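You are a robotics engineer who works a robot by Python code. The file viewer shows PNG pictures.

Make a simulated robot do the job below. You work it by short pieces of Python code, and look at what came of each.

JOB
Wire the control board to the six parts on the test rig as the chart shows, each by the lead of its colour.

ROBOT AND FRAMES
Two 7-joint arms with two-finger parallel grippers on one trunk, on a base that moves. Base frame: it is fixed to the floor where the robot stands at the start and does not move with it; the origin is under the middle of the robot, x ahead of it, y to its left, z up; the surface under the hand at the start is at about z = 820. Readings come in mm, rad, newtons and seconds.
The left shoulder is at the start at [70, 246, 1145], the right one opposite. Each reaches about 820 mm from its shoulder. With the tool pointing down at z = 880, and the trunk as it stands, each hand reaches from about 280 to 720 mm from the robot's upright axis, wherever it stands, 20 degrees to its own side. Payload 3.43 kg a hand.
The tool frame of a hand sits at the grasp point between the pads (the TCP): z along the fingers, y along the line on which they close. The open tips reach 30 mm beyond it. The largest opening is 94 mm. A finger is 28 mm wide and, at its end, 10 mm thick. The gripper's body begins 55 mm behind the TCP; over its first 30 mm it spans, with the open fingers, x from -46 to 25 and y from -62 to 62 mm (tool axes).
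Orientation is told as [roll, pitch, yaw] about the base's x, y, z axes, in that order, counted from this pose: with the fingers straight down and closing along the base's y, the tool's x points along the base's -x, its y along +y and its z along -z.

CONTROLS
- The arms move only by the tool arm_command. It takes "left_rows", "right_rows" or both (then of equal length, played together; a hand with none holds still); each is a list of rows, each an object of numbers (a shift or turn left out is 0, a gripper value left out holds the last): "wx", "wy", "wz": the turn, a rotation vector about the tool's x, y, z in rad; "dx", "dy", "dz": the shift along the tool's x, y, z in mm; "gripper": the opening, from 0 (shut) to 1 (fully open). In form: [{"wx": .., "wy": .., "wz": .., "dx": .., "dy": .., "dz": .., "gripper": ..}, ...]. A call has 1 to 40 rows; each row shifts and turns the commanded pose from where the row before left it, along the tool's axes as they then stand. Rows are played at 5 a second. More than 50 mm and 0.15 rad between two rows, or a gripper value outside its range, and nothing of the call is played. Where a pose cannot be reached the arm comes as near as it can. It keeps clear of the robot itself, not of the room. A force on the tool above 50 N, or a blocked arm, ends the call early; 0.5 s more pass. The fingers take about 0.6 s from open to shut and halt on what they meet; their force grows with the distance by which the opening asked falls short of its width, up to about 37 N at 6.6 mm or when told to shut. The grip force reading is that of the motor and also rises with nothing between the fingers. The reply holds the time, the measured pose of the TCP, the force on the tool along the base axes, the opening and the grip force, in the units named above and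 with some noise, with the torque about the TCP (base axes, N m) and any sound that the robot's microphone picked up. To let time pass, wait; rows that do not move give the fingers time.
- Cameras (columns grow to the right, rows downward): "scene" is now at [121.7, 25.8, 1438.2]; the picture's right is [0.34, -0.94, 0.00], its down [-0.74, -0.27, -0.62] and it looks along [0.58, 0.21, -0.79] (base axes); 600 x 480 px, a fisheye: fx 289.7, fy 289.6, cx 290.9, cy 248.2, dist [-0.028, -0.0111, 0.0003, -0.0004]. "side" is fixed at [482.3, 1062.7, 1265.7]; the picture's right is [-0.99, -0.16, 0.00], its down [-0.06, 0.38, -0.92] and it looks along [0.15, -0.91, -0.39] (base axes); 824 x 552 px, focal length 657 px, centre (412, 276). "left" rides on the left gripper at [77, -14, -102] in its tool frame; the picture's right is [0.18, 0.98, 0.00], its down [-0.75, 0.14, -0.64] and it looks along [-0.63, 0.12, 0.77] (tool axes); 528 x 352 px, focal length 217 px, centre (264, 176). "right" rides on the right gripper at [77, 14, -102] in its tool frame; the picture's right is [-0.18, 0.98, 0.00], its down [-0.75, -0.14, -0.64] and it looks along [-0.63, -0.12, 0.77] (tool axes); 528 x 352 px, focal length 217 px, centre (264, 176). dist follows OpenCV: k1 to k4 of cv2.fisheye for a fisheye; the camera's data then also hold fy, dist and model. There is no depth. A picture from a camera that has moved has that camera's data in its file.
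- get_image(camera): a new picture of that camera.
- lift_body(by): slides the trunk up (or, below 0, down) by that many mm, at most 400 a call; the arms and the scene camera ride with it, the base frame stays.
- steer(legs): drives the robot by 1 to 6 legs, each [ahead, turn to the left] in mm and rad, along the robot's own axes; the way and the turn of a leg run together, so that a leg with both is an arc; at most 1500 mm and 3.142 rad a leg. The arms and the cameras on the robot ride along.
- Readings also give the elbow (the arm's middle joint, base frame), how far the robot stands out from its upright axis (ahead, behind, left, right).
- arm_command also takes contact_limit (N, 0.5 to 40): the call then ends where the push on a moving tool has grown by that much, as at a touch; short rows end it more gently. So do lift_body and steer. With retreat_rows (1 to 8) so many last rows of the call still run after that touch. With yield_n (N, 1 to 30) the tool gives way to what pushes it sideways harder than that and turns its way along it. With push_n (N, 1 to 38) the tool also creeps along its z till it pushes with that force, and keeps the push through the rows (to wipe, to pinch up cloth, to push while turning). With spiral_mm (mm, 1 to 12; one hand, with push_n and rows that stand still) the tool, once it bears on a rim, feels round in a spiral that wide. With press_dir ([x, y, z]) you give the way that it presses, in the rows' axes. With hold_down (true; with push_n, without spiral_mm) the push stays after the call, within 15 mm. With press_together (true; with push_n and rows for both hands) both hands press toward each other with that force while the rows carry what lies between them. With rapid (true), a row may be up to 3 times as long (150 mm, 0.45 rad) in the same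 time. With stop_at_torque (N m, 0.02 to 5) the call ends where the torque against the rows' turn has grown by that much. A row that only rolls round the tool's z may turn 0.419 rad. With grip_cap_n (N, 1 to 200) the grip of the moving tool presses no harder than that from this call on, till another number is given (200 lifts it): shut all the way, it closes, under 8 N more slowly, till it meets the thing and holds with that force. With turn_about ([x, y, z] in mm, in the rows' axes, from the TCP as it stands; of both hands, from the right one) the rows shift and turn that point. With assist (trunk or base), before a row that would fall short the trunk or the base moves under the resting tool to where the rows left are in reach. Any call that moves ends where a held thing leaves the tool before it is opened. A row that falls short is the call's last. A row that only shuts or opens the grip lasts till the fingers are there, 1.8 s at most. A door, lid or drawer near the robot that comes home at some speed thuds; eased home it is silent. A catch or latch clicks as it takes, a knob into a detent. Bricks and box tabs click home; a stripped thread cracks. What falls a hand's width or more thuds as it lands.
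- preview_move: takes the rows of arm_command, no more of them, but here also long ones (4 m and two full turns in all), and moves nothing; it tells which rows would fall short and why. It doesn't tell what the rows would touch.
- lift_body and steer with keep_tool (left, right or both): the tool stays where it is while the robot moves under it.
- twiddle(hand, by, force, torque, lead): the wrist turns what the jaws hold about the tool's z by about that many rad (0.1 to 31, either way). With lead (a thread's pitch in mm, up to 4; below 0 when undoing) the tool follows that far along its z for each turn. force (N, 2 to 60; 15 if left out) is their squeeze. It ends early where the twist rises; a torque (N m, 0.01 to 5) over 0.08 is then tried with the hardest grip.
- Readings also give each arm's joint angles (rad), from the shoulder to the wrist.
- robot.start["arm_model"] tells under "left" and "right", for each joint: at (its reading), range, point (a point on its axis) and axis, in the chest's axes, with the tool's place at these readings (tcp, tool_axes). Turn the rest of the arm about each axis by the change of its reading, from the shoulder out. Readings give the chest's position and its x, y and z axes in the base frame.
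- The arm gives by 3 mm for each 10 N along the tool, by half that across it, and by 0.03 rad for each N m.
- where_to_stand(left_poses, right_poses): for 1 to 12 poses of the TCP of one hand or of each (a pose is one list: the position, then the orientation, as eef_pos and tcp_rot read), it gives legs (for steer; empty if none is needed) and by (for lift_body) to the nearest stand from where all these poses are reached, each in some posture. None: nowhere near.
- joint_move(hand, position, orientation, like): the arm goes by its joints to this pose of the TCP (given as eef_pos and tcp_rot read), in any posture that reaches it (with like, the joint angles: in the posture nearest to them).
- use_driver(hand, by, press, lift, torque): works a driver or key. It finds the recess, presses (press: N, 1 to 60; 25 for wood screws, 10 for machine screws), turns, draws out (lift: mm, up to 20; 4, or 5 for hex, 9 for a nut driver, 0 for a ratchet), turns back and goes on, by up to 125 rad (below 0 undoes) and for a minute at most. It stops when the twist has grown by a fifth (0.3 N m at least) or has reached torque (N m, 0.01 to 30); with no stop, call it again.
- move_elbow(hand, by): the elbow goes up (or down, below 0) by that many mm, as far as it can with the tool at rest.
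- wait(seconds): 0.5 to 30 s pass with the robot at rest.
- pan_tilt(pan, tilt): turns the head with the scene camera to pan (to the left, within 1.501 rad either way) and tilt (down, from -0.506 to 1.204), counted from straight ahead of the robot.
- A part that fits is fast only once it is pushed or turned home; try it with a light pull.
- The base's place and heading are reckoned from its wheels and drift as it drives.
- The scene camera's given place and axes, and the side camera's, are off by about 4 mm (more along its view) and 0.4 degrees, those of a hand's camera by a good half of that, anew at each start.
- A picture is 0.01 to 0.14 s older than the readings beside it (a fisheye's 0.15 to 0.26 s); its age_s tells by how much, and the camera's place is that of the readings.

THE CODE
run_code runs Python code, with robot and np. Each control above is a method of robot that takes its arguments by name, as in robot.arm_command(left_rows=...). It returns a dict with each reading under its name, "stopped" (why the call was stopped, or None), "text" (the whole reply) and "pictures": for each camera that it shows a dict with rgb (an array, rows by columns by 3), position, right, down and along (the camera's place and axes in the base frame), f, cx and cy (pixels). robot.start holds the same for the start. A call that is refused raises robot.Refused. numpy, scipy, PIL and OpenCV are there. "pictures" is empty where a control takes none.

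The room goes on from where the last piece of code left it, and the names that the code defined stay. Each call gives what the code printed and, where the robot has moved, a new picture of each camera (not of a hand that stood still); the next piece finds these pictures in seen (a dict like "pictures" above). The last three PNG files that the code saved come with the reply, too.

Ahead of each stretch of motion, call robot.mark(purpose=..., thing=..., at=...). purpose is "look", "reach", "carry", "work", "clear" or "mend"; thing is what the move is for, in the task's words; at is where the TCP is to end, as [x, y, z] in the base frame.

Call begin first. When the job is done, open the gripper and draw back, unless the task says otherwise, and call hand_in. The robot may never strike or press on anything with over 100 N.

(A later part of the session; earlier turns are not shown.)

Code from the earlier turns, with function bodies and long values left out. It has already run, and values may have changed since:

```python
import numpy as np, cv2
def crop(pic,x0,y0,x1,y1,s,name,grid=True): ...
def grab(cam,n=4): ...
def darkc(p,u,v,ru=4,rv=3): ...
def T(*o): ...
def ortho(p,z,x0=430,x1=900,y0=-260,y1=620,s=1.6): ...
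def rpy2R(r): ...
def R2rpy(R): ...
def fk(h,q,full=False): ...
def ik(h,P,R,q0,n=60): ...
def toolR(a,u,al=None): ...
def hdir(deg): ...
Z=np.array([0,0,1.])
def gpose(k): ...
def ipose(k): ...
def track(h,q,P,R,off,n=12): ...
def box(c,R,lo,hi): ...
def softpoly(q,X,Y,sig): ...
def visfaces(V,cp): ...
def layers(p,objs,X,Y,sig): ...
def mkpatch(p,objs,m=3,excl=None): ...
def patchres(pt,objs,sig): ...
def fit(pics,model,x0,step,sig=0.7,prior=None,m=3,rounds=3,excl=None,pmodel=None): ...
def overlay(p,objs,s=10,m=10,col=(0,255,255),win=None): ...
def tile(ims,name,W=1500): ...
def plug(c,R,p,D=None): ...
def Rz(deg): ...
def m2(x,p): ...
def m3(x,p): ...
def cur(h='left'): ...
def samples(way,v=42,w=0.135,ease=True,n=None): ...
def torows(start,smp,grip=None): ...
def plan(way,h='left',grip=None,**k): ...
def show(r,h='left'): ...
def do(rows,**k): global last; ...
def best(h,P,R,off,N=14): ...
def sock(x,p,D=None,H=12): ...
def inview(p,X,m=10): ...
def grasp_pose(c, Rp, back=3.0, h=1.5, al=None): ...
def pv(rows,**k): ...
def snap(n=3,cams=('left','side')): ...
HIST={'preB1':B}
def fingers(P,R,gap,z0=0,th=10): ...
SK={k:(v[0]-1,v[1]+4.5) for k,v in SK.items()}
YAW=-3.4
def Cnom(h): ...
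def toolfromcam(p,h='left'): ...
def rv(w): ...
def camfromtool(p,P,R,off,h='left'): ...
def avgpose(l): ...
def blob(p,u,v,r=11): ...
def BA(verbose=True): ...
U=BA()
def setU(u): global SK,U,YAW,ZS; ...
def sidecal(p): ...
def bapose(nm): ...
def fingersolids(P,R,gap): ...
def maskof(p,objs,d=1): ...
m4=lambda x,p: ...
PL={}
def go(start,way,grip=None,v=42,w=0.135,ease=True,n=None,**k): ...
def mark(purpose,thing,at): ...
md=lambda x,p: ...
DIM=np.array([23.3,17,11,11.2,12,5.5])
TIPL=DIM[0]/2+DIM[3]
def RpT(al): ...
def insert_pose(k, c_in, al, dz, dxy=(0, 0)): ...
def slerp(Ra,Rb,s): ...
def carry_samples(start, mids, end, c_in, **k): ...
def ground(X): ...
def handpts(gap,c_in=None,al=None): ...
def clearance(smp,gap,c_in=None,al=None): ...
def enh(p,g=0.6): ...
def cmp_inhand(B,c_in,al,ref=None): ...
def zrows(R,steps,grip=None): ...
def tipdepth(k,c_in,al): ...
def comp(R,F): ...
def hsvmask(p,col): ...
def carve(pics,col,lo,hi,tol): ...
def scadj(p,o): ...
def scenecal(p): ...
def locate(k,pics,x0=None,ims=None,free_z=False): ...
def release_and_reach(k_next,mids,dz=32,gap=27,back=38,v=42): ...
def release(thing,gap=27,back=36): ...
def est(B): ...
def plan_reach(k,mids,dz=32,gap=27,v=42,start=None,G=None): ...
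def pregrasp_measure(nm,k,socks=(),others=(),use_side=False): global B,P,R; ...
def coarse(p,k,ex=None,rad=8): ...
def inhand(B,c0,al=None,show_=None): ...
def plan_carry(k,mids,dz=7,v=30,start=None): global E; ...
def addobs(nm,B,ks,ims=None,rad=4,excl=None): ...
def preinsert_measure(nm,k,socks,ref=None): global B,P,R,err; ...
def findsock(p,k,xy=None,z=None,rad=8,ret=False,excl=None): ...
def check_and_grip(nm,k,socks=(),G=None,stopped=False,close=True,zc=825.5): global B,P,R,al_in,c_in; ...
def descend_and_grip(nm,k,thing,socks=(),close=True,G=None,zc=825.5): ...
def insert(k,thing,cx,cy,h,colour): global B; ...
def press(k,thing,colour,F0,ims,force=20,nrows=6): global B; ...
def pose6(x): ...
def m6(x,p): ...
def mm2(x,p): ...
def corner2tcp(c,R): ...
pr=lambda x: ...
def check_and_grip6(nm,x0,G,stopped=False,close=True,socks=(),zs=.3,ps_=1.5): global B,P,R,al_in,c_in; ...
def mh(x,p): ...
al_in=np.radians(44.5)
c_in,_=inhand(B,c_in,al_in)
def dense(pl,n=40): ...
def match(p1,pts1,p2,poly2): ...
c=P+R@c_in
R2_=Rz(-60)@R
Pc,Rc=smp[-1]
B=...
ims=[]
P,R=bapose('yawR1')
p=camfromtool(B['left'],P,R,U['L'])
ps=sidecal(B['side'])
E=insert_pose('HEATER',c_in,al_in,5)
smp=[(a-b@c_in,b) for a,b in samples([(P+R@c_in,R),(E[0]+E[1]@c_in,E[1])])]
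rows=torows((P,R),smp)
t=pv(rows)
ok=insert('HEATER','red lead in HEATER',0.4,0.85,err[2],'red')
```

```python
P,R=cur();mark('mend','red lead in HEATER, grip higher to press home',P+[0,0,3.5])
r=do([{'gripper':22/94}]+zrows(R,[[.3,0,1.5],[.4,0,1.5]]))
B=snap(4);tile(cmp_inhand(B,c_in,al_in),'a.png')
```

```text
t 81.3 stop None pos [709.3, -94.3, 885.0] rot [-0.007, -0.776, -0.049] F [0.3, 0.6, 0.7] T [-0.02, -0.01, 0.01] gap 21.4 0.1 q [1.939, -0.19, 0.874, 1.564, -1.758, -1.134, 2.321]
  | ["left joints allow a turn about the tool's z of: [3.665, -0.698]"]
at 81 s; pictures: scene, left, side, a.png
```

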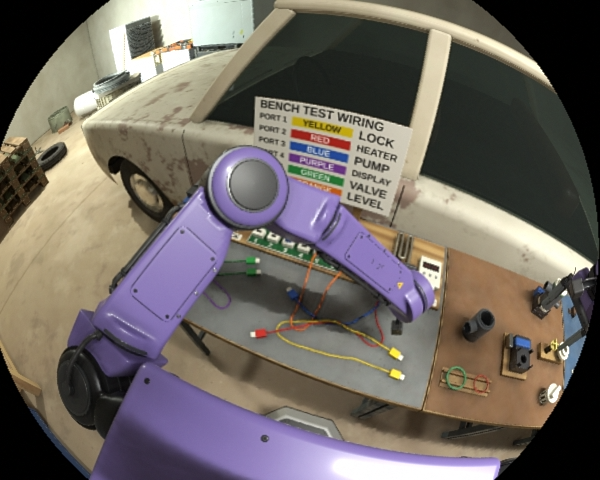

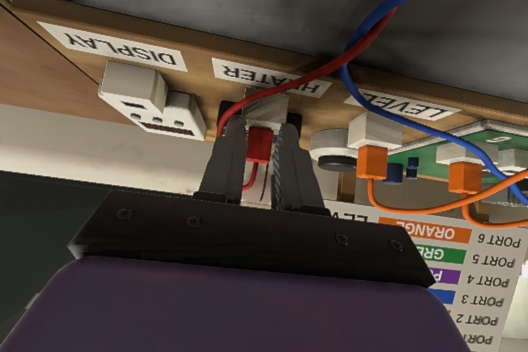

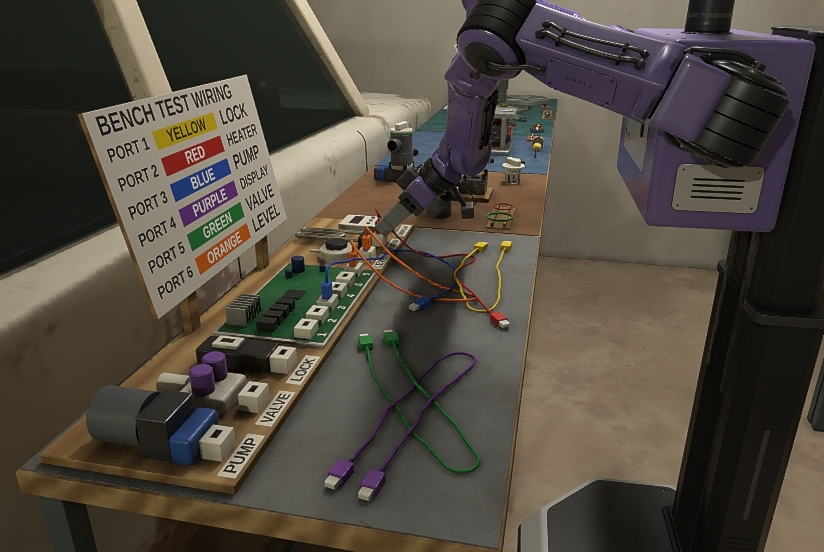

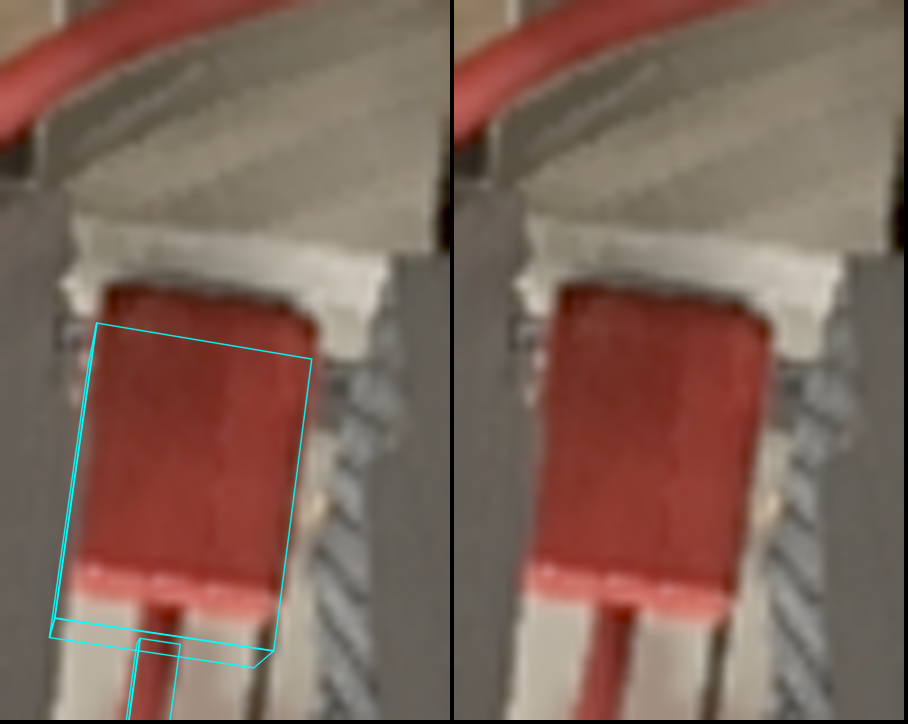

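```python
mark('work','red lead in HEATER, press home',cur()[0]-[0,0,2])
r=do([{'gripper':0.}]);z0=cur()[0][2];R=cur()[1];d=R.T@np.array([0.08,-0.005,-1]);d/=np.linalg.norm(d)
r=do([{'dx':0.}]*6,push_n=20,press_dir=[float(a) for a in d]);print('sank',z0-cur()[0][2])
B=snap(4);tile(cmp_inhand(B,c_in,al_in),'a.png')
```

```text
t 81.8 stop None pos [709.1, -94.4, 885.2] rot [-0.008, -0.778, -0.048] F [0.7, -1.5, 0.8] T [-0.06, -0.01, -0.05] gap 16.8 37.3 q [1.941, -0.188, 0.874, 1.566, -1.761, -1.133, 2.323]
  | ["left joints allow a turn about the tool's z of: [3.665, -0.698]"]
t 83.2 stop None pos [708.3, -93.8, 883.1] rot [-0.009, -0.8, -0.048] F [-3.5, 0.6, 18.7] T [-0.03, -0.49, 0.02] gap 16.8 37.3 q [1.934, -0.202, 0.86, 1.56, -1.787, -1.138, 2.354]
  | ["left joints allow a turn about the tool's z of: [2.967, -0.698]"]
sank 2.1000000000000227
at 83 s; pictures: scene, left, side, a.png
```

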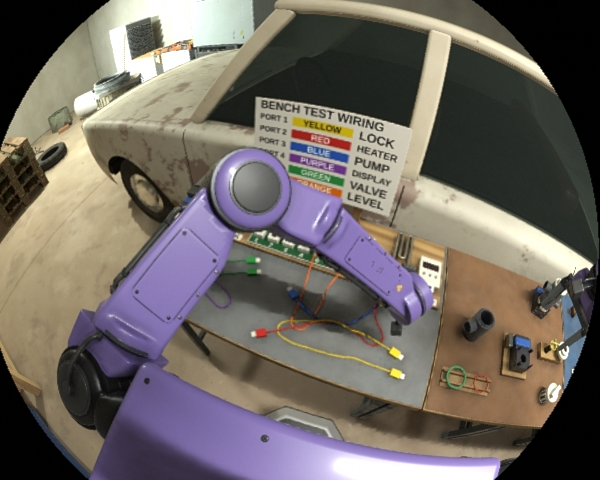

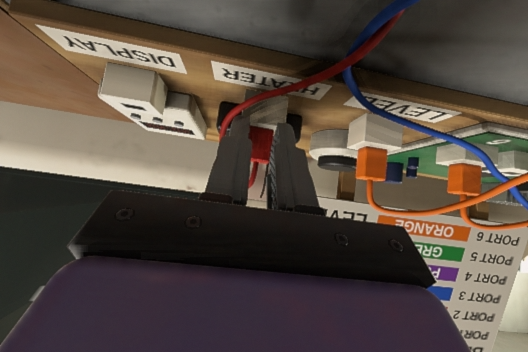

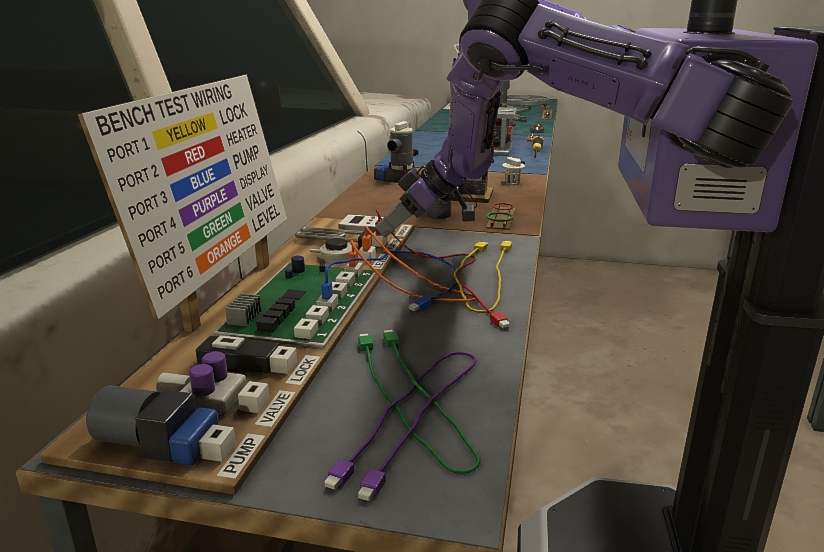

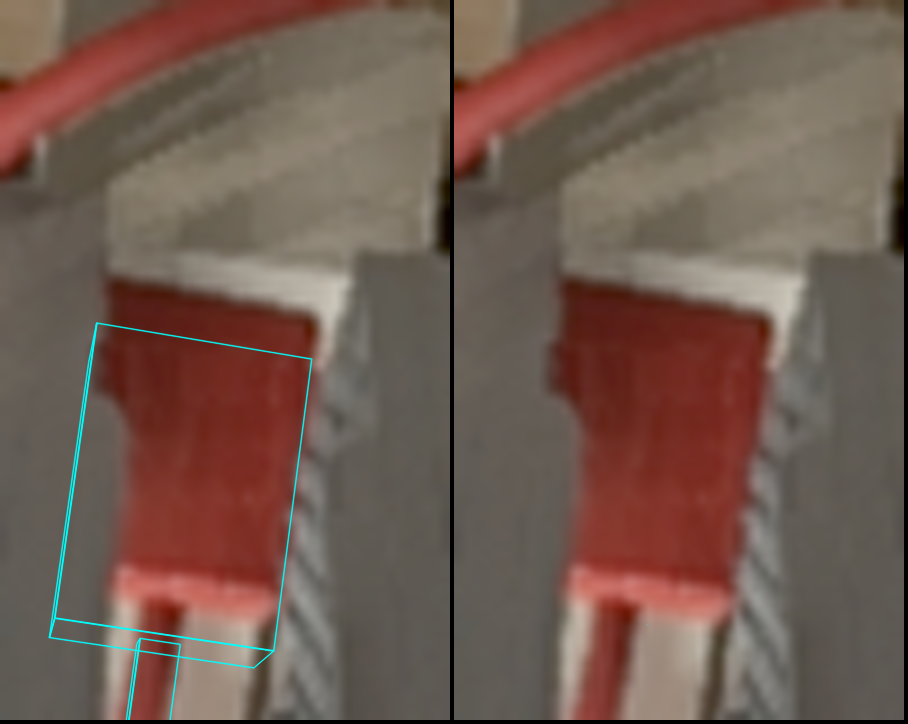

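```python
F=np.array(r['left_wrist_force']);up=0.48*(F[2]+2.5);d=np.array([0.12*F[0]-0.06*up,0.18*F[1],up])
mark('work','red lead in HEATER, light pull',cur()[0]);r=do(zrows(R,[d*.4,d*.35,d*.25,[0,0,0],[0,0,0]]),contact_limit=float(F[2]+5))
r=release('red lead in HEATER',gap=25)
B=snap(5,('left','side','scene'));HIST['rR1']=B
def seat(p,k,ims=None,ex=None):
    # gap between the plug's shoulder and the socket's top, both fitted in one picture
    Rp=np.c_[-Z,np.cross(-hdir(YAW),-Z),-hdir(YAW)];H=14 if k in'123456' else 22
    def m(x,p):
        s=np.array([SK[k][0]+x[0],SK[k][1]+x[1],ZS+x[2]]);c=s+[0,0,DIM[0]/2+x[3]]
        return [box(c,Rp,-DIM[:3]/2,DIM[:3]/2),box(c,Rp,[-DIM[0]/2-6,-1.6,-1.6],[-DIM[0]/2,1.6,1.6]),box(s,Rz(YAW),[-12,-15,-H],[12,15,0])]
    x,sd,e=fit([p],m,np.zeros(4),[1,1,1,1],0.6,m=2,prior=lambda x:x[:3]/.8,excl=[ex]);print(' seat',k,'gap',round(x[3],2),'off',x[:3],round(e,1))
    if ims is not None:ims.append(overlay(enh(p,.8),m(x,p),7,5))
    return x[3]
def camof(B): 
    P,R=est(B);p=camfromtool(B['left'],P,R,U['L']);return p,maskof(p,fingersolids(P,R,B['gap']))
ims=[];p,ex=camof(B)
for k in['HEATER','LEVEL','6']:seat(p,k,ims,ex)
p,ex=camof(HIST['rO2'])
for k in['LEVEL','6','3']:seat(p,k,ims,ex)
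p,ex=camof(HIST['piO1']);seat(p,'3',ims,ex)
tile(ims,'a.png')
```

```text
t 84.4 stop None pos [708.4, -95.1, 883.7] rot [-0.006, -0.774, -0.051] F [0.3, -1.2, -0.7] T [-0.12, -0.03, -0.04] gap 16.8 37.1 q [1.946, -0.194, 0.867, 1.567, -1.759, -1.124, 2.325]
  | ["left joints allow a turn about the tool's z of: [3.665, -0.698]"]
t 86.1 stop None pos [684.9, -93.2, 914.3] rot [-0.006, -0.774, -0.051] F [-0.6, 0.0, -0.3] T [-0.01, -0.01, -0.01] gap 24.2 0.0 q [2.04, -0.161, 0.923, 1.689, -1.696, -1.185, 2.365]
  | ["left joints allow a turn about the tool's z of: [5.236, -0.698]"]
 seat HEATER gap 1.69 off [-2.52 -0.46  0.43] 13.7
 seat LEVEL gap 1.3 off [ 2.18  0.38 -1.67] 11.6
 seat 6 gap 0.65 off [ 2.34  0.81 -1.16] 13.0
 seat LEVEL gap 1.78 off [-1.38 -0.06 -0.5 ] 12.9
 seat 6 gap 0.12 off [ 0.11  0.01 -0.15] 13.0
 seat 3 gap 0.95 off [ 0.87  0.51 -0.73] 11.6
 seat 3 gap 0.92 off [ 1.08  1.16 -1.74] 10.4
at 86 s; pictures: scene, left, side, a.png
```

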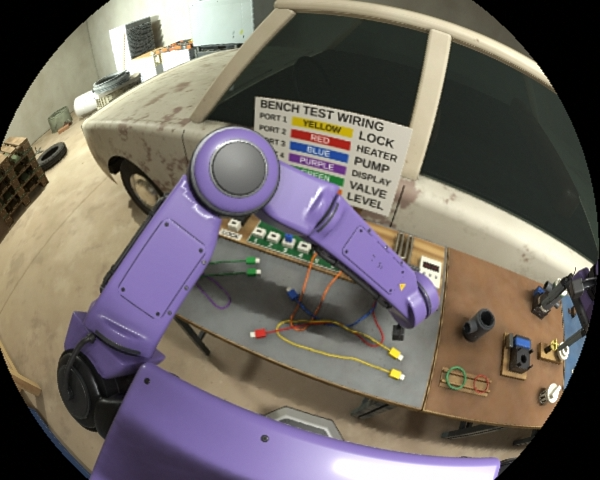

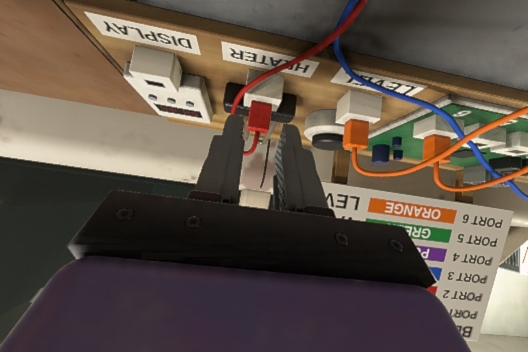

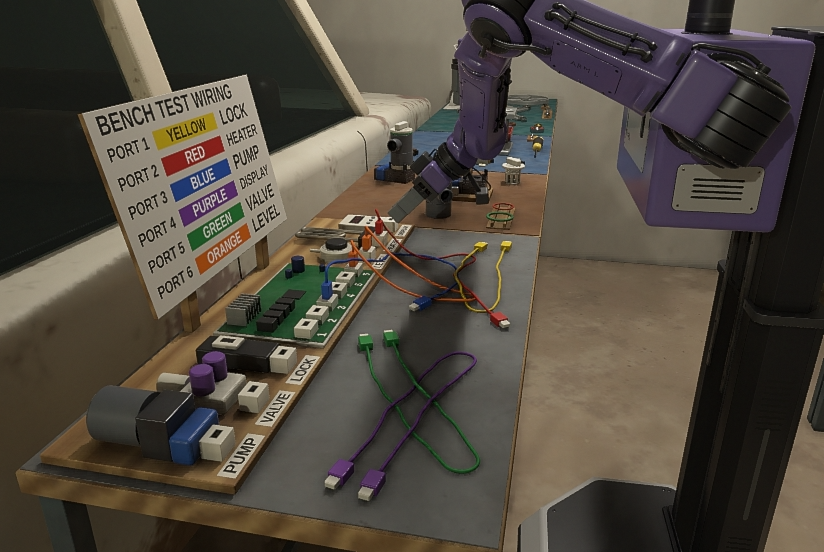

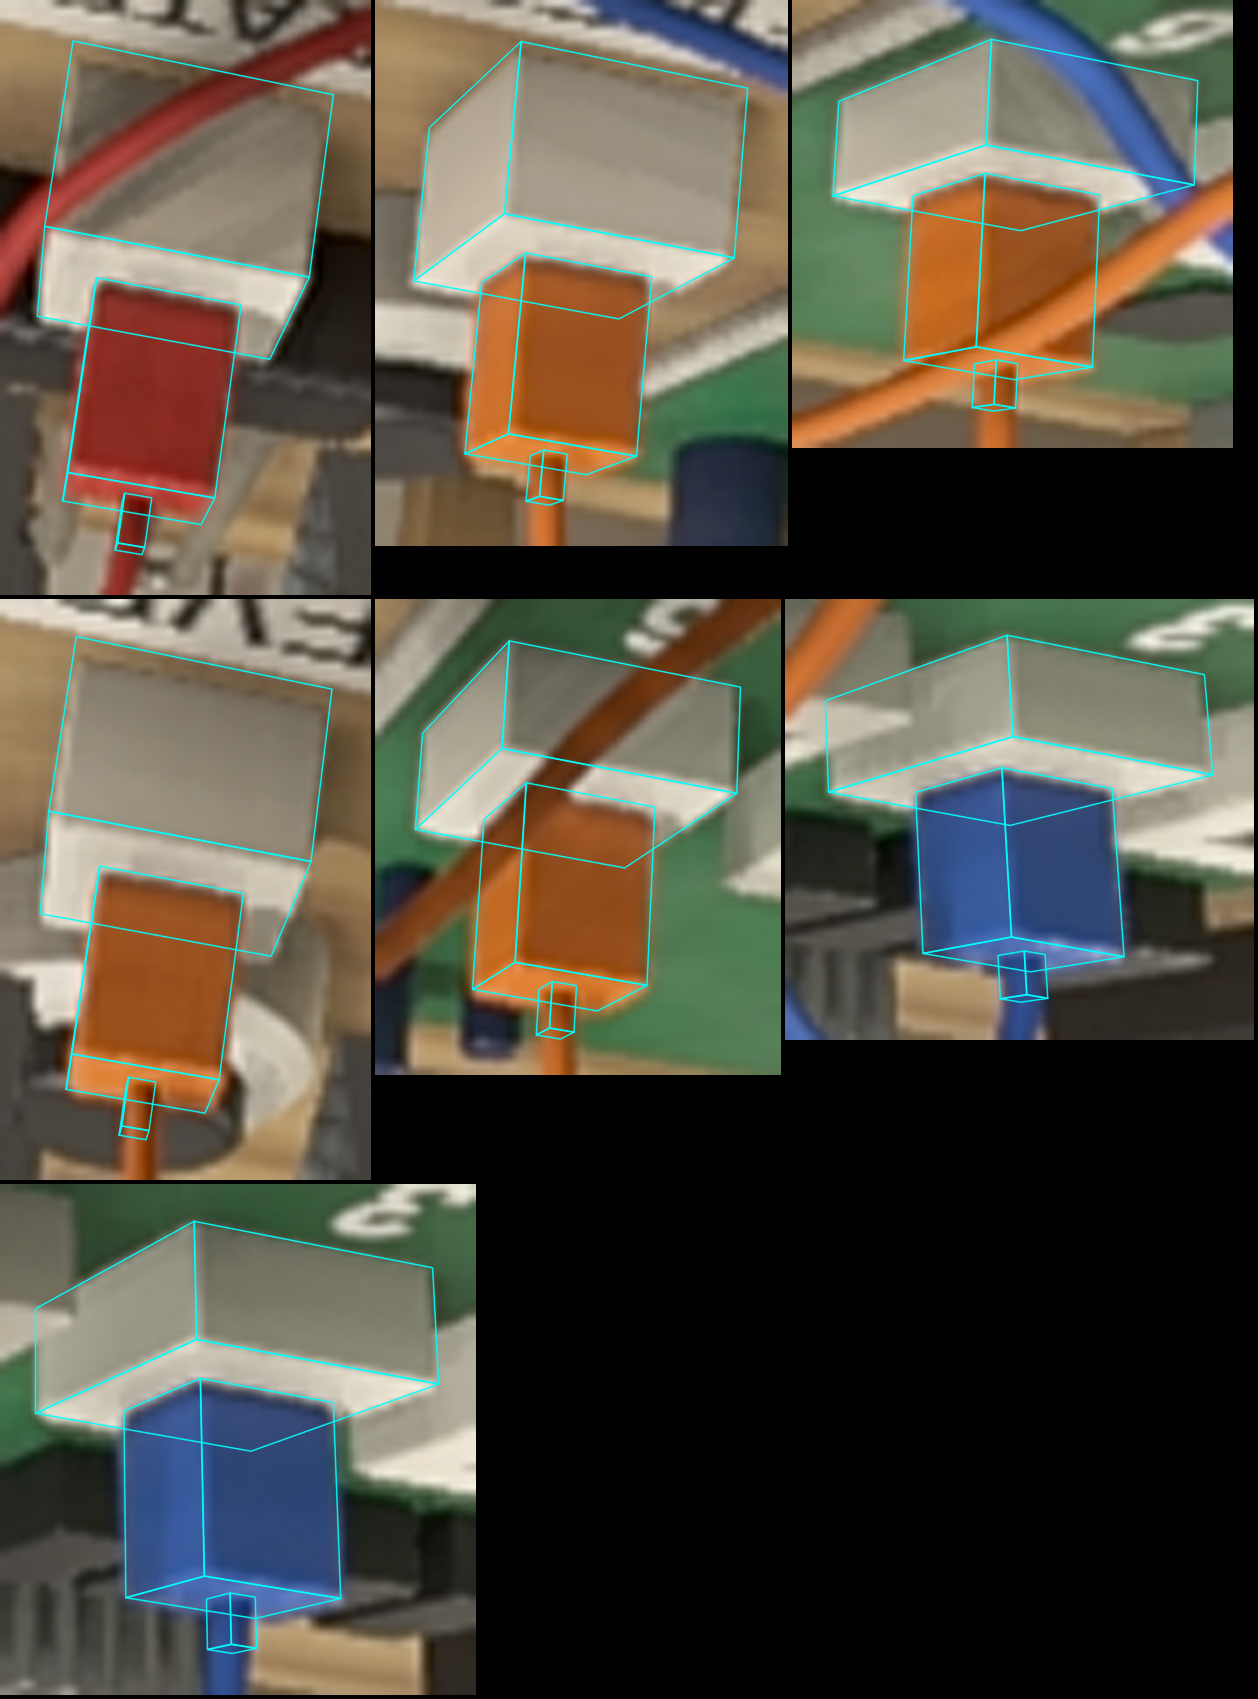

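```python
ims=[];ps=sidecal(B['side'])
for k in['P1','P2']:PL[k]=tuple(locate(k,[ps],None,ims))
BACK=4.5
def plan_reach(k,mids,dz=32,gap=27,v=45,start=None,G=None):
    P,R=start or cur();G=G or grasp_pose([*PL[k][:2],825.5],Rz(PL[k][2]),back=BACK,h=1.3);pre=(G[0]+[0,0,dz],G[1])
    way=[(P,R)]+[(np.array(c,float),slerp(R,G[1],s) if np.isscalar(s) else s) for c,s in mids]+[pre]
    smp=samples(way,v=v);clearance(smp,gap)
    return torows((P,R),smp,gap/94),pre
def descend_and_grip(nm,k,thing,socks=(),close=True,G=None,zc=825.5):
    G=G or grasp_pose([*PL[k][:2],zc],Rz(PL[k][2]),back=BACK,h=1.3);mark('reach',thing,G[0])
    h=(P-G[0])[2]
    r=go((P,R),[(G[0]+[0,0,min(15,h*.5)],G[1]),G],v=12,contact_limit=5);print(' aim',G[0],R2rpy(G[1]))
    check_and_grip(nm,k,socks,G,bool(r['stopped']),close,zc)
rows,pre=plan_reach('P2',[([635,-40,975],0.12),([610,250,985],0.55),([598,480,925],0.92)],gap=28)
t=pv(rows);print(len(rows),t)
if 'every row' in t:
    mark('reach','purple lead, near plug',pre[0]);r=do(rows);print(pre[0],R2rpy(pre[1]))
    p=pregrasp_measure('preP2','P2',['PUMP','VALVE'],['P1'],use_side=True)
```

```text
P1 [637.68 550.32  74.22] [0.07 0.07 0.25] 7.6
P2 [602.29 560.29  78.21] [0.07 0.08 0.27] 7.0
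  fing [64, 92, 114, 116, 117, 118, 120, 121, 123, 122, 120, 115, 108, 98, 87, 73, 56, 38, 29]
  body [123, 147, 170, 174, 177, 179, 182, 185, 187, 183, 177, 167, 156, 142, 127, 109, 89, 68, 59]
  cam [92, 122, 154, 167, 179, 192, 204, 216, 228, 235, 240, 241, 239, 233, 224, 211, 194, 174, 165]
19 every row is in reach
t 90.4 stop None pos [595.9, 542.2, 884.8] rot [0.005, 0.87, -1.773] F [-0.1, -0.2, -0.3] T [0.01, 0.01, 0.03] gap 27.5 0.1 q [2.429, 1.421, 0.248, 2.037, -1.908, -1.834, -0.412]
  | ["left joints allow a turn about the tool's z of: [2.618, -3.316]"]
[598.51 542.2  883.31] [ 0.    0.87 -1.78]
 obs PUMP [0.35 0.4 ] 10.8
 obs VALVE [0.1  0.27] 9.4
 hp [ 0.01 -0.15 -0.08 -0.81  0.19  0.34] L [-1.6   3.22  0.47] ZS 853.5274099243134
P2 [603.45 559.39  79.15] was [602.29 560.29  78.21] 5.4
P1 [639.88 538.03  78.18] was [637.68 550.32  74.22] 6.4
 with side [603.2  559.63  79.43 824.79]
at 90 s; pictures: scene, left, side, a.png
```

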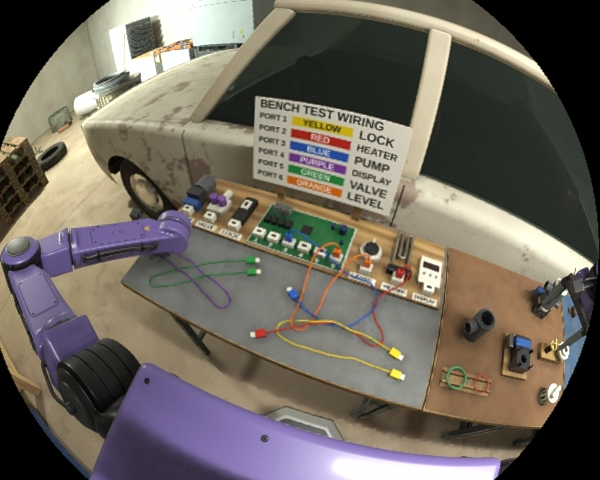

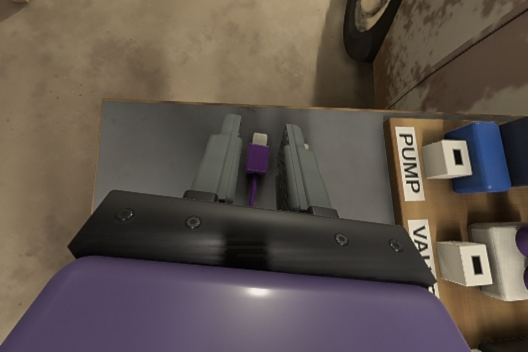

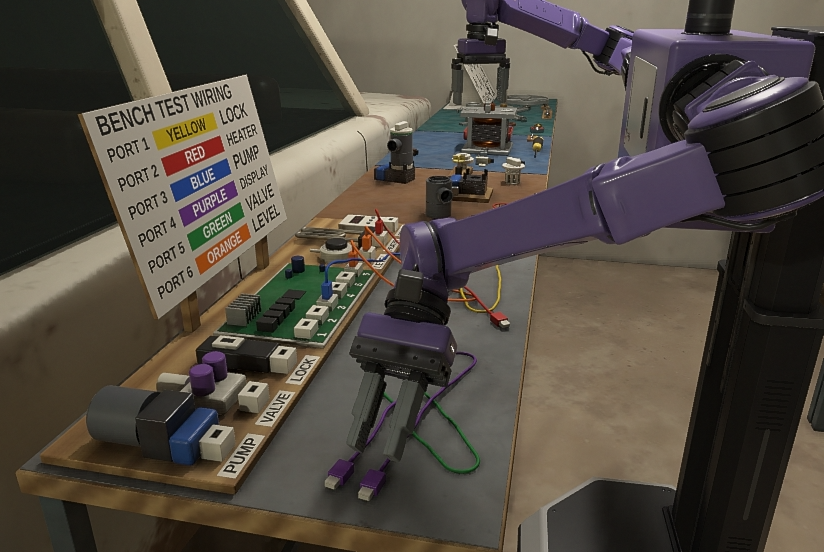

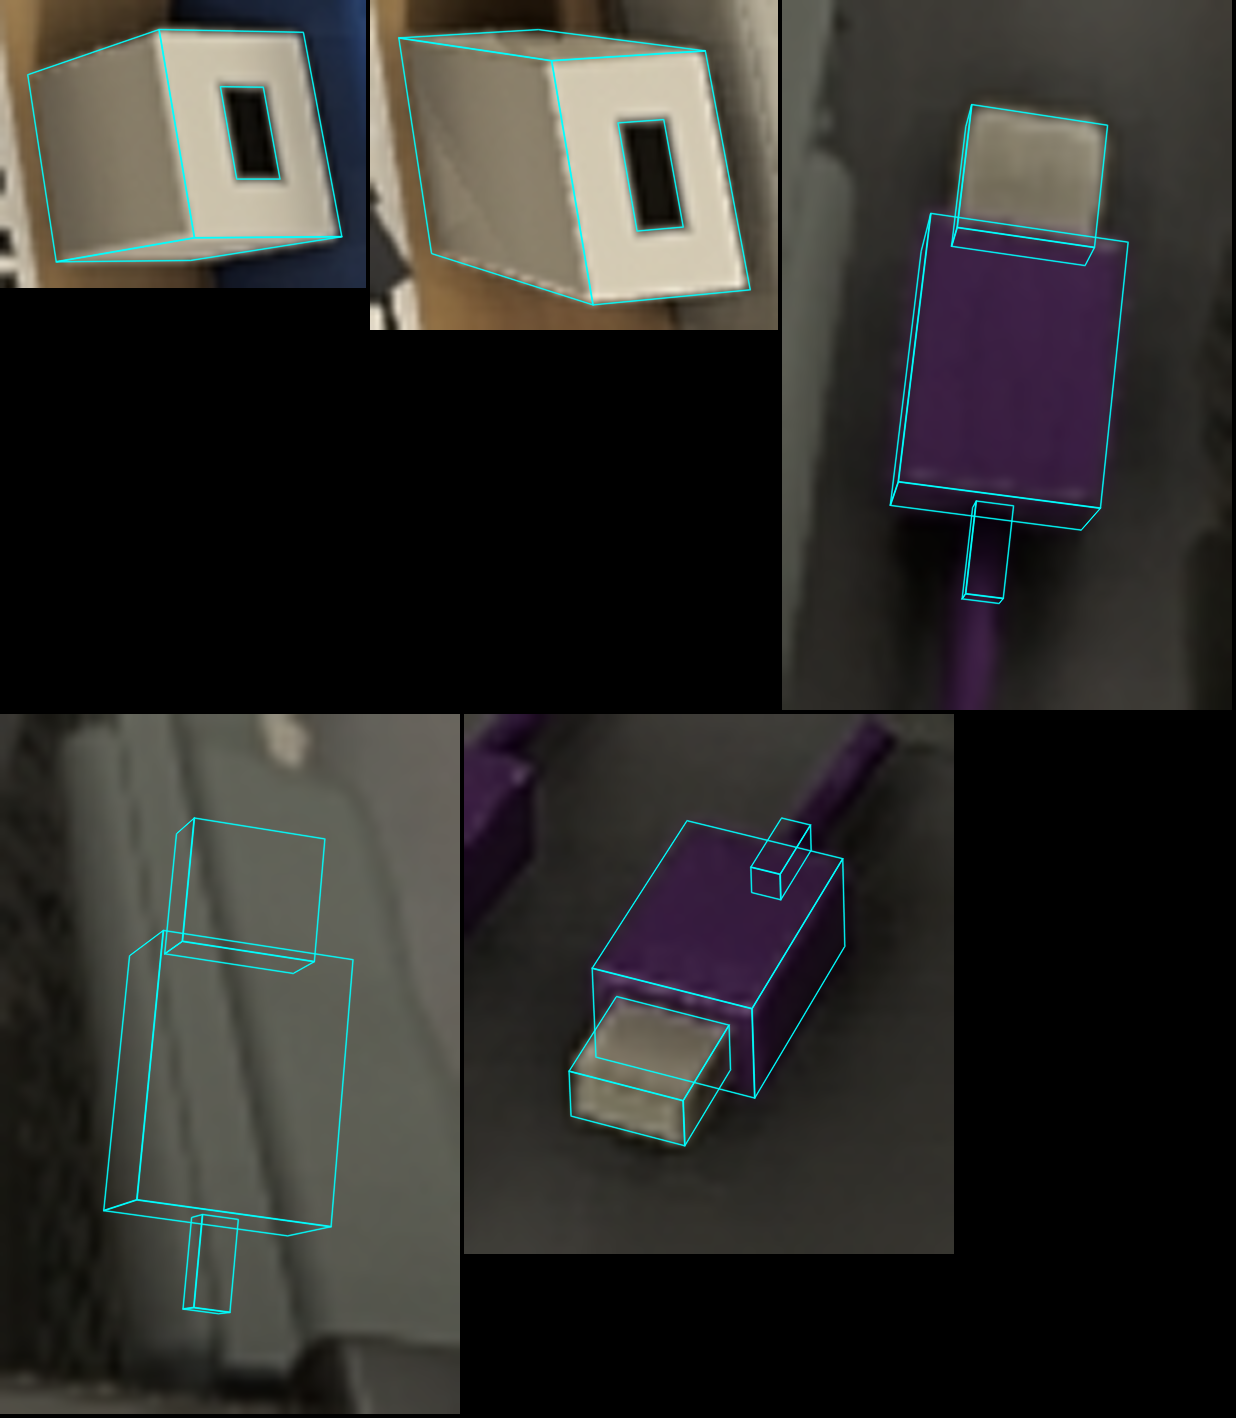

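```python
PL['P1']=(638.7,549.5,74.5)
sc=grab('scene',5);HIST['sc1']=sc
descend_and_grip('P2','P2','purple lead, near plug',['PUMP','VALVE'])
crop(sc,230,205,440,390,6,'b.png');crop(sc,140,235,290,345,7,'c.png')
```

```text
t 92.4 stop None pos [599.4, 540.9, 850.7] rot [-0.004, 0.883, -1.766] F [0.3, 0.4, -0.6] T [-0.02, 0.03, 0.01] gap 27.5 0.1 q [2.244, 1.255, 0.276, 1.965, -1.916, -1.696, -0.305]
  | ["left joints allow a turn about the tool's z of: [2.793, -3.316]"]
 aim [599.97 541.24 851.31] [ 0.    0.87 -1.76]
 obs PUMP [ 1.07 -0.51] 10.7
 skip VALVE
 P [600.29 541.66 850.25] plug [603.68 558.89  78.35] z by size 826.1 in tool [-7.97  0.1  29.27] corner z 820.38 back 3.27
t 92.9 stop None pos [598.9, 540.5, 850.6] rot [-0.003, 0.881, -1.758] F [0.1, 0.3, 0.2] T [-0.03, 0.01, 0.0] gap 16.8 36.8 q [2.241, 1.25, 0.278, 1.963, -1.906, -1.702, -0.295]
  | ["left joints allow a turn about the tool's z of: [2.793, -3.316]"]
 inhand d [0.33] 7.9 c [-7.76  0.   29.53]
at 93 s; pictures: scene, left, side, a.png, b.png, c.png
```

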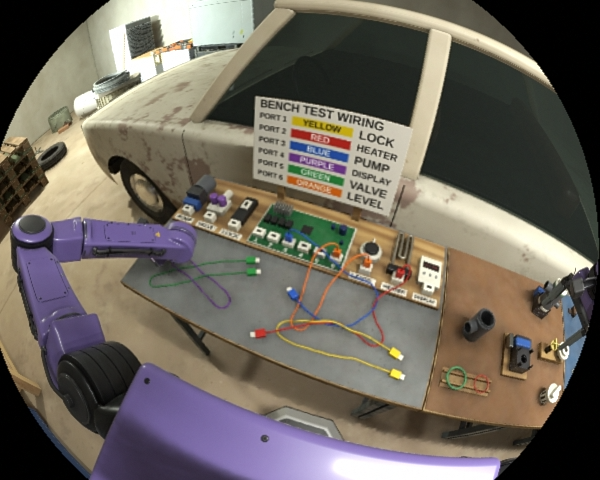

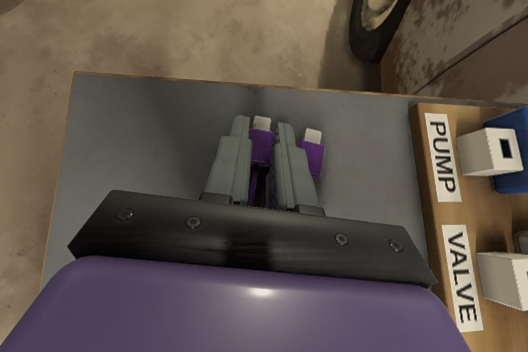

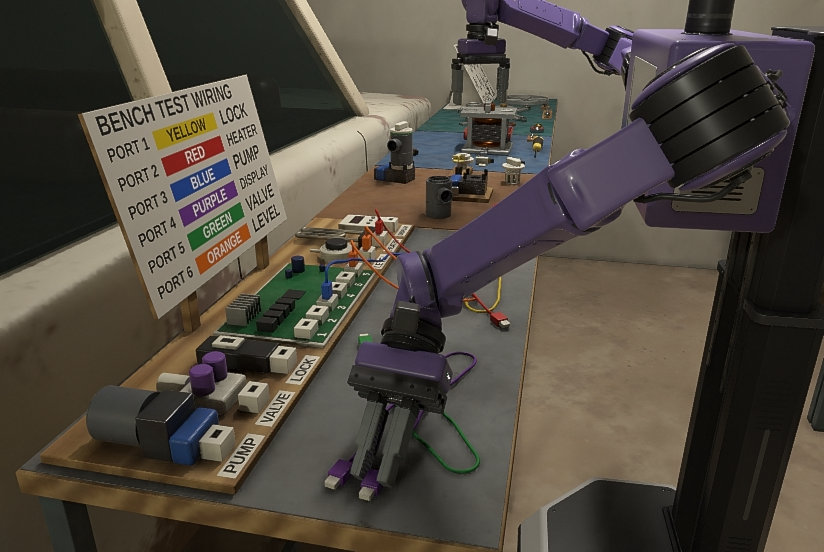

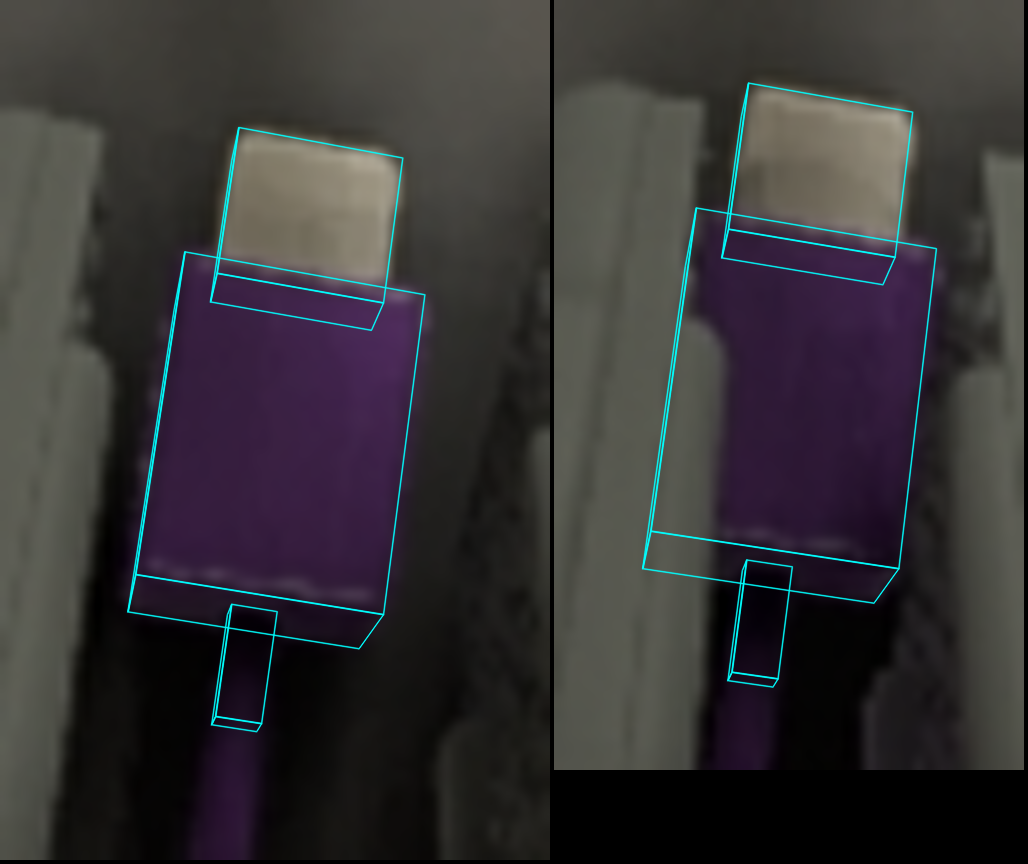

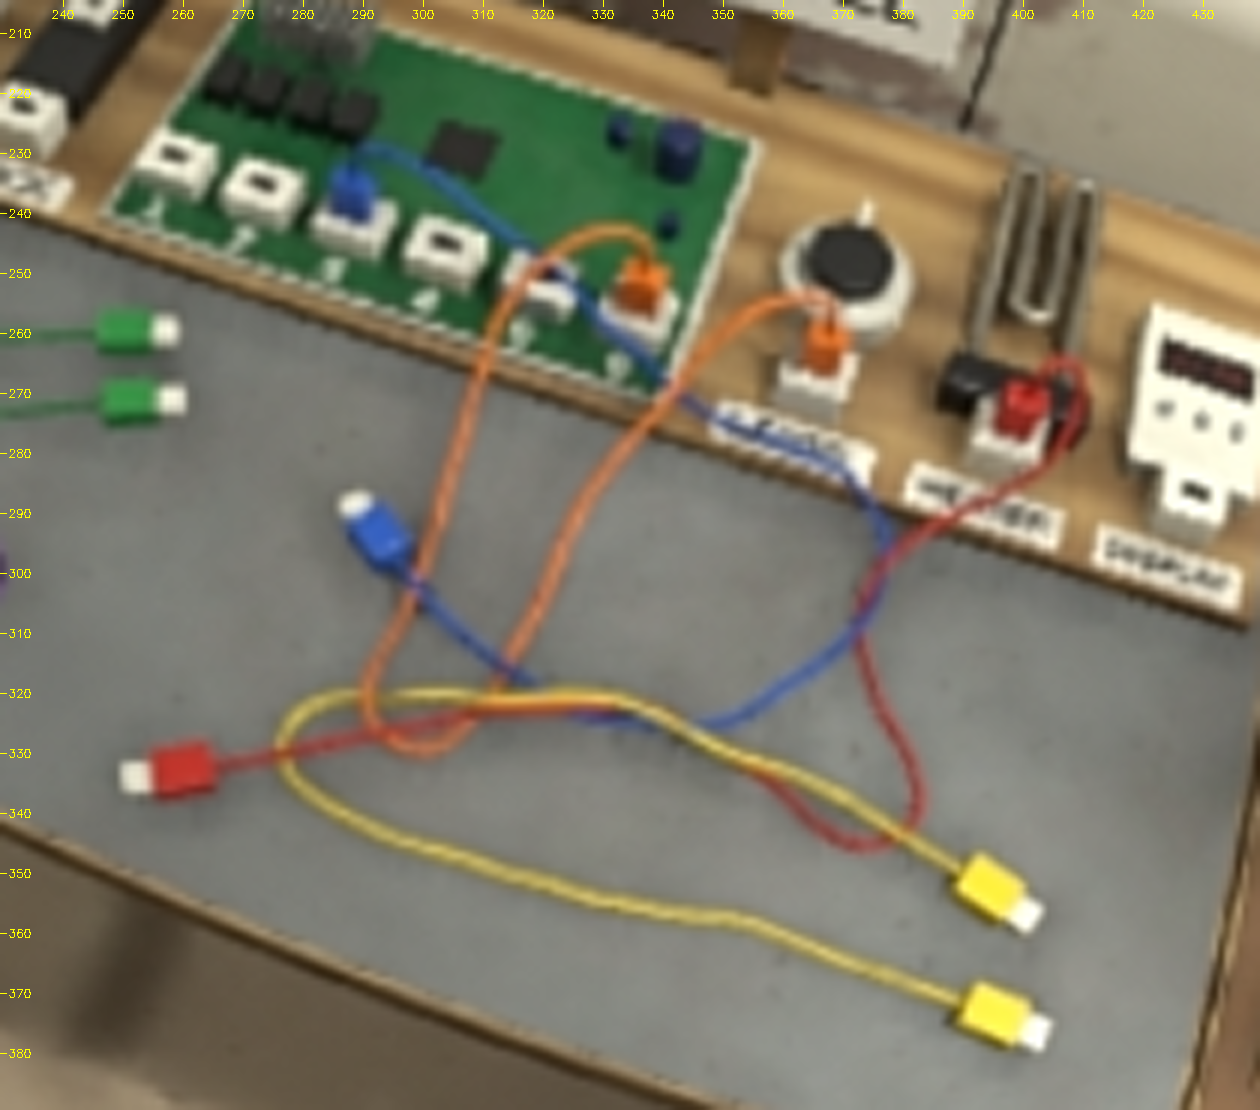

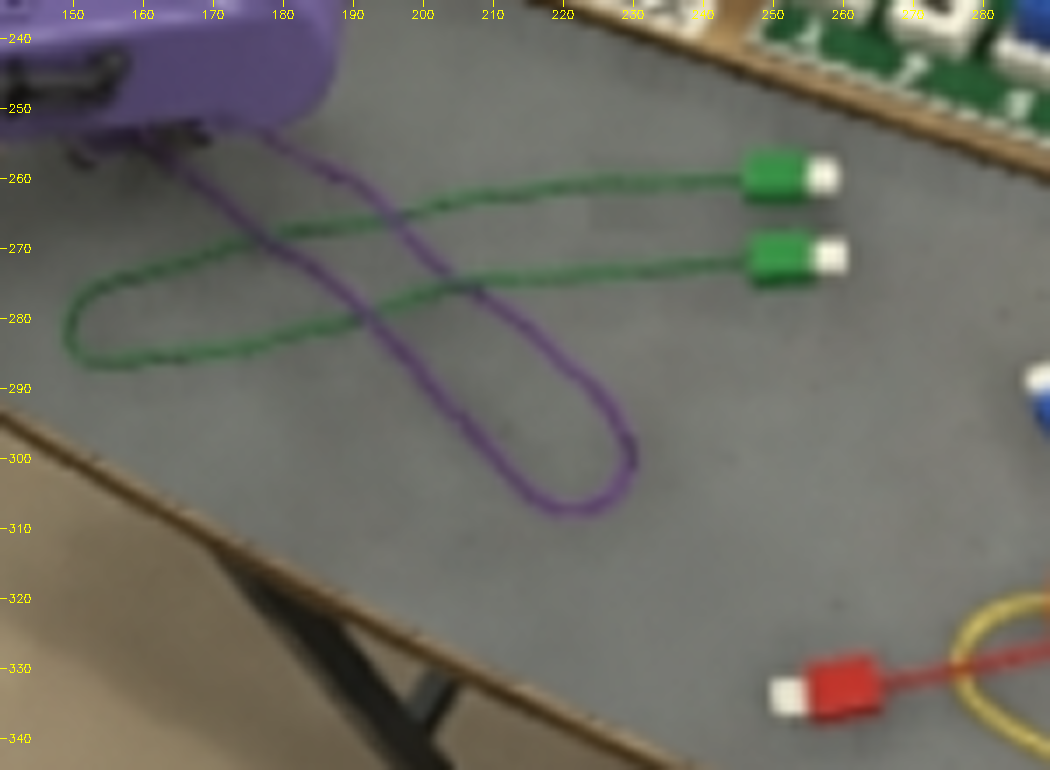

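```python
LEAN=np.radians(1.5)
def insert_pose(k,c_in,al,dz,dxy=(0,0)):
    R=toolR(-Z,-hdir(YAW),al-LEAN);tip=c_in+RpT(al)[:,0]*TIPL
    return np.array([SK[k][0]+dxy[0],SK[k][1]+dxy[1],ZS+dz])-R@tip,R
def plan_carry2(k,mids,tail,dz=7,v=36,v2=11,start=None):
    # mids: (plug centre, share of turn); tail: plug-centre offsets from the end pose, done slowly
    global E
    P,R=start or cur();E=insert_pose(k,c_in,al_in,dz);c=P+R@c_in;ce=E[0]+E[1]@c_in
    T0=(E[0]+tail[0],E[1])
    smp=carry_samples((P,R),[(c+[0,0,16],0.03)]+mids,T0,c_in,v=v)
    smp+=samples([T0]+[(E[0]+t,E[1]) for t in tail[1:]]+[E],v=v2,ease=(False,True))
    clearance(smp,17,c_in,al_in);rows=torows((P,R),smp);print(len(rows),pv(rows),E[0],ce);return rows
rows=plan_carry2('4',[([580,430,905],0.35),([562,280,915],0.7),([595,170,922],0.92),([690,147,929],1.0)],[np.array([22,-3,45.]),np.array([28,-1.5,36.]),np.array([27,-1.5,20.]),np.array([10,-.5,4.])],start=(P,R),v=40)
```

```text
fing [8, 22, 38, 51, 61, 69, 73, 75, 77, 79, 80, 79, 80, 80, 81, 83, 86, 89, 91, 75, 60, 56, 43, 33, 25, 23, 19, 16, 20]
  body [38, 55, 74, 90, 104, 115, 123, 130, 136, 143, 144, 143, 143, 143, 143, 144, 147, 150, 151, 151, 151, 133, 125, 115, 105, 103, 110, 107, 105]
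  cam [144, 160, 175, 187, 195, 198, 198, 195, 192, 187, 179, 169, 160, 151, 143, 135, 130, 128, 128, 128, 128, 127, 119, 109, 99, 92, 87, 83, 82]
  plug [7, 21, 35, 47, 55, 61, 63, 64, 64, 64, 65, 65, 67, 68, 70, 72, 76, 80, 82, 65, 39, 39, 31, 21, 11, 4, -1, 7, 6]
29 left hand would fall short: row 12, 13, 14, 15, 16 (row 12: joint 4 at its end (1 is at the shoulder); short by 18.0 mm and 0.087 rad; another posture of the arm reaches the last pose; with assist the robot looks for a place from which the rows are in reach) [726.16 160.63 901.93] [750.39 159.33 883.4 ]
at 93 s; pictures: scene, side
```

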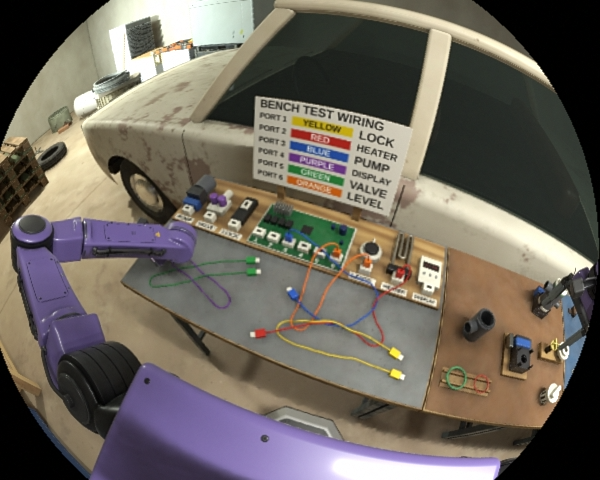

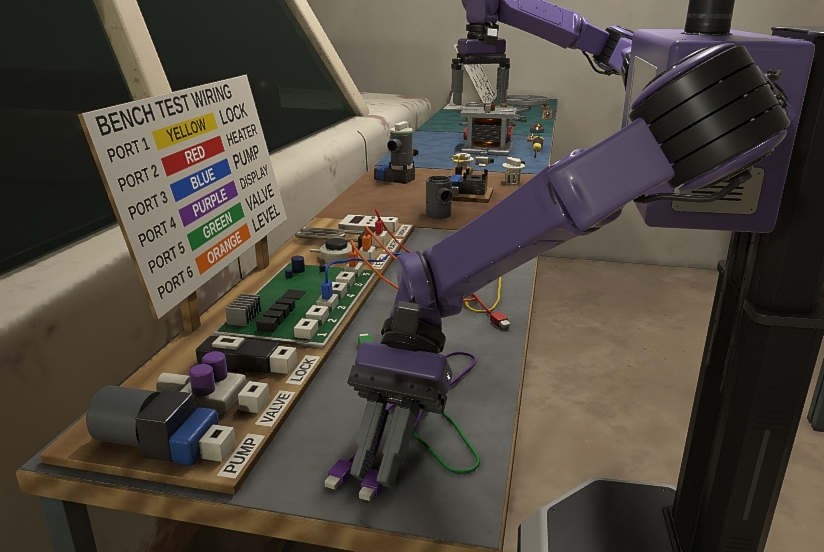

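```python
rows=plan_carry2('4',[([585,430,905],0.18),([572,280,915],0.36),([605,170,922],0.58),([690,147,929],0.93)],[np.array([22,-3,45.]),np.array([28,-1.5,36.]),np.array([27,-1.5,20.]),np.array([10,-.5,4.])],start=(P,R),v=40)
if 'every row' in pv(rows):
    mark('carry','purple lead to port 4',E[0]);r=do(rows)
    preinsert_measure('piP2','4',['1','2','4','5']);crop(enh(B['left']),130,0,430,215,4,'b.png')
```

```text
fing [7, 29, 48, 61, 70, 75, 77, 79, 81, 83, 86, 88, 90, 89, 89, 90, 90, 90, 91, 74, 60, 56, 43, 33, 25, 23, 19, 16, 20]
  body [37, 61, 83, 97, 108, 115, 120, 125, 130, 136, 143, 149, 154, 154, 153, 153, 152, 152, 152, 151, 151, 133, 125, 115, 105, 103, 110, 107, 105]
  cam [143, 166, 186, 198, 207, 210, 210, 210, 208, 206, 203, 199, 193, 184, 174, 165, 156, 147, 138, 132, 129, 127, 119, 109, 99, 92, 87, 83, 82]
  plug [6, 27, 46, 58, 67, 70, 71, 72, 72, 73, 73, 74, 74, 75, 76, 77, 78, 80, 81, 65, 39, 39, 31, 21, 11, 4, -1, 7, 6]
29 every row is in reach [726.16 160.63 901.93] [750.39 159.33 883.4 ]
t 99.2 stop None pos [728.5, 161.9, 905.6] rot [-0.004, -0.665, -0.048] F [0.1, -0.1, 0.8] T [0.02, -0.02, 0.0] gap 16.8 36.9 q [1.979, 0.724, 0.853, 2.021, -1.976, -1.038, 1.848]
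  | ["left joints allow a turn about the tool's z of: [6.109, -1.222]"]
 obs 1 [ 0.27 -0.1 ] 10.6
 obs 2 [0.39 0.18] 12.0
 obs 4 [0.08 0.14] 15.4
 obs 5 [0.19 0.47] 14.5
 hp [-0.5  -0.21  0.22 -0.5   0.24  0.08] L [-1.59  3.23  0.5 ] ZS 853.53
 tip-hole [ 1.87  0.75 11.03] tilt deg [-1.35 -0.12] yaw err 0.2232815144847642
at 99 s; pictures: scene, left, side, a.png, b.png
```

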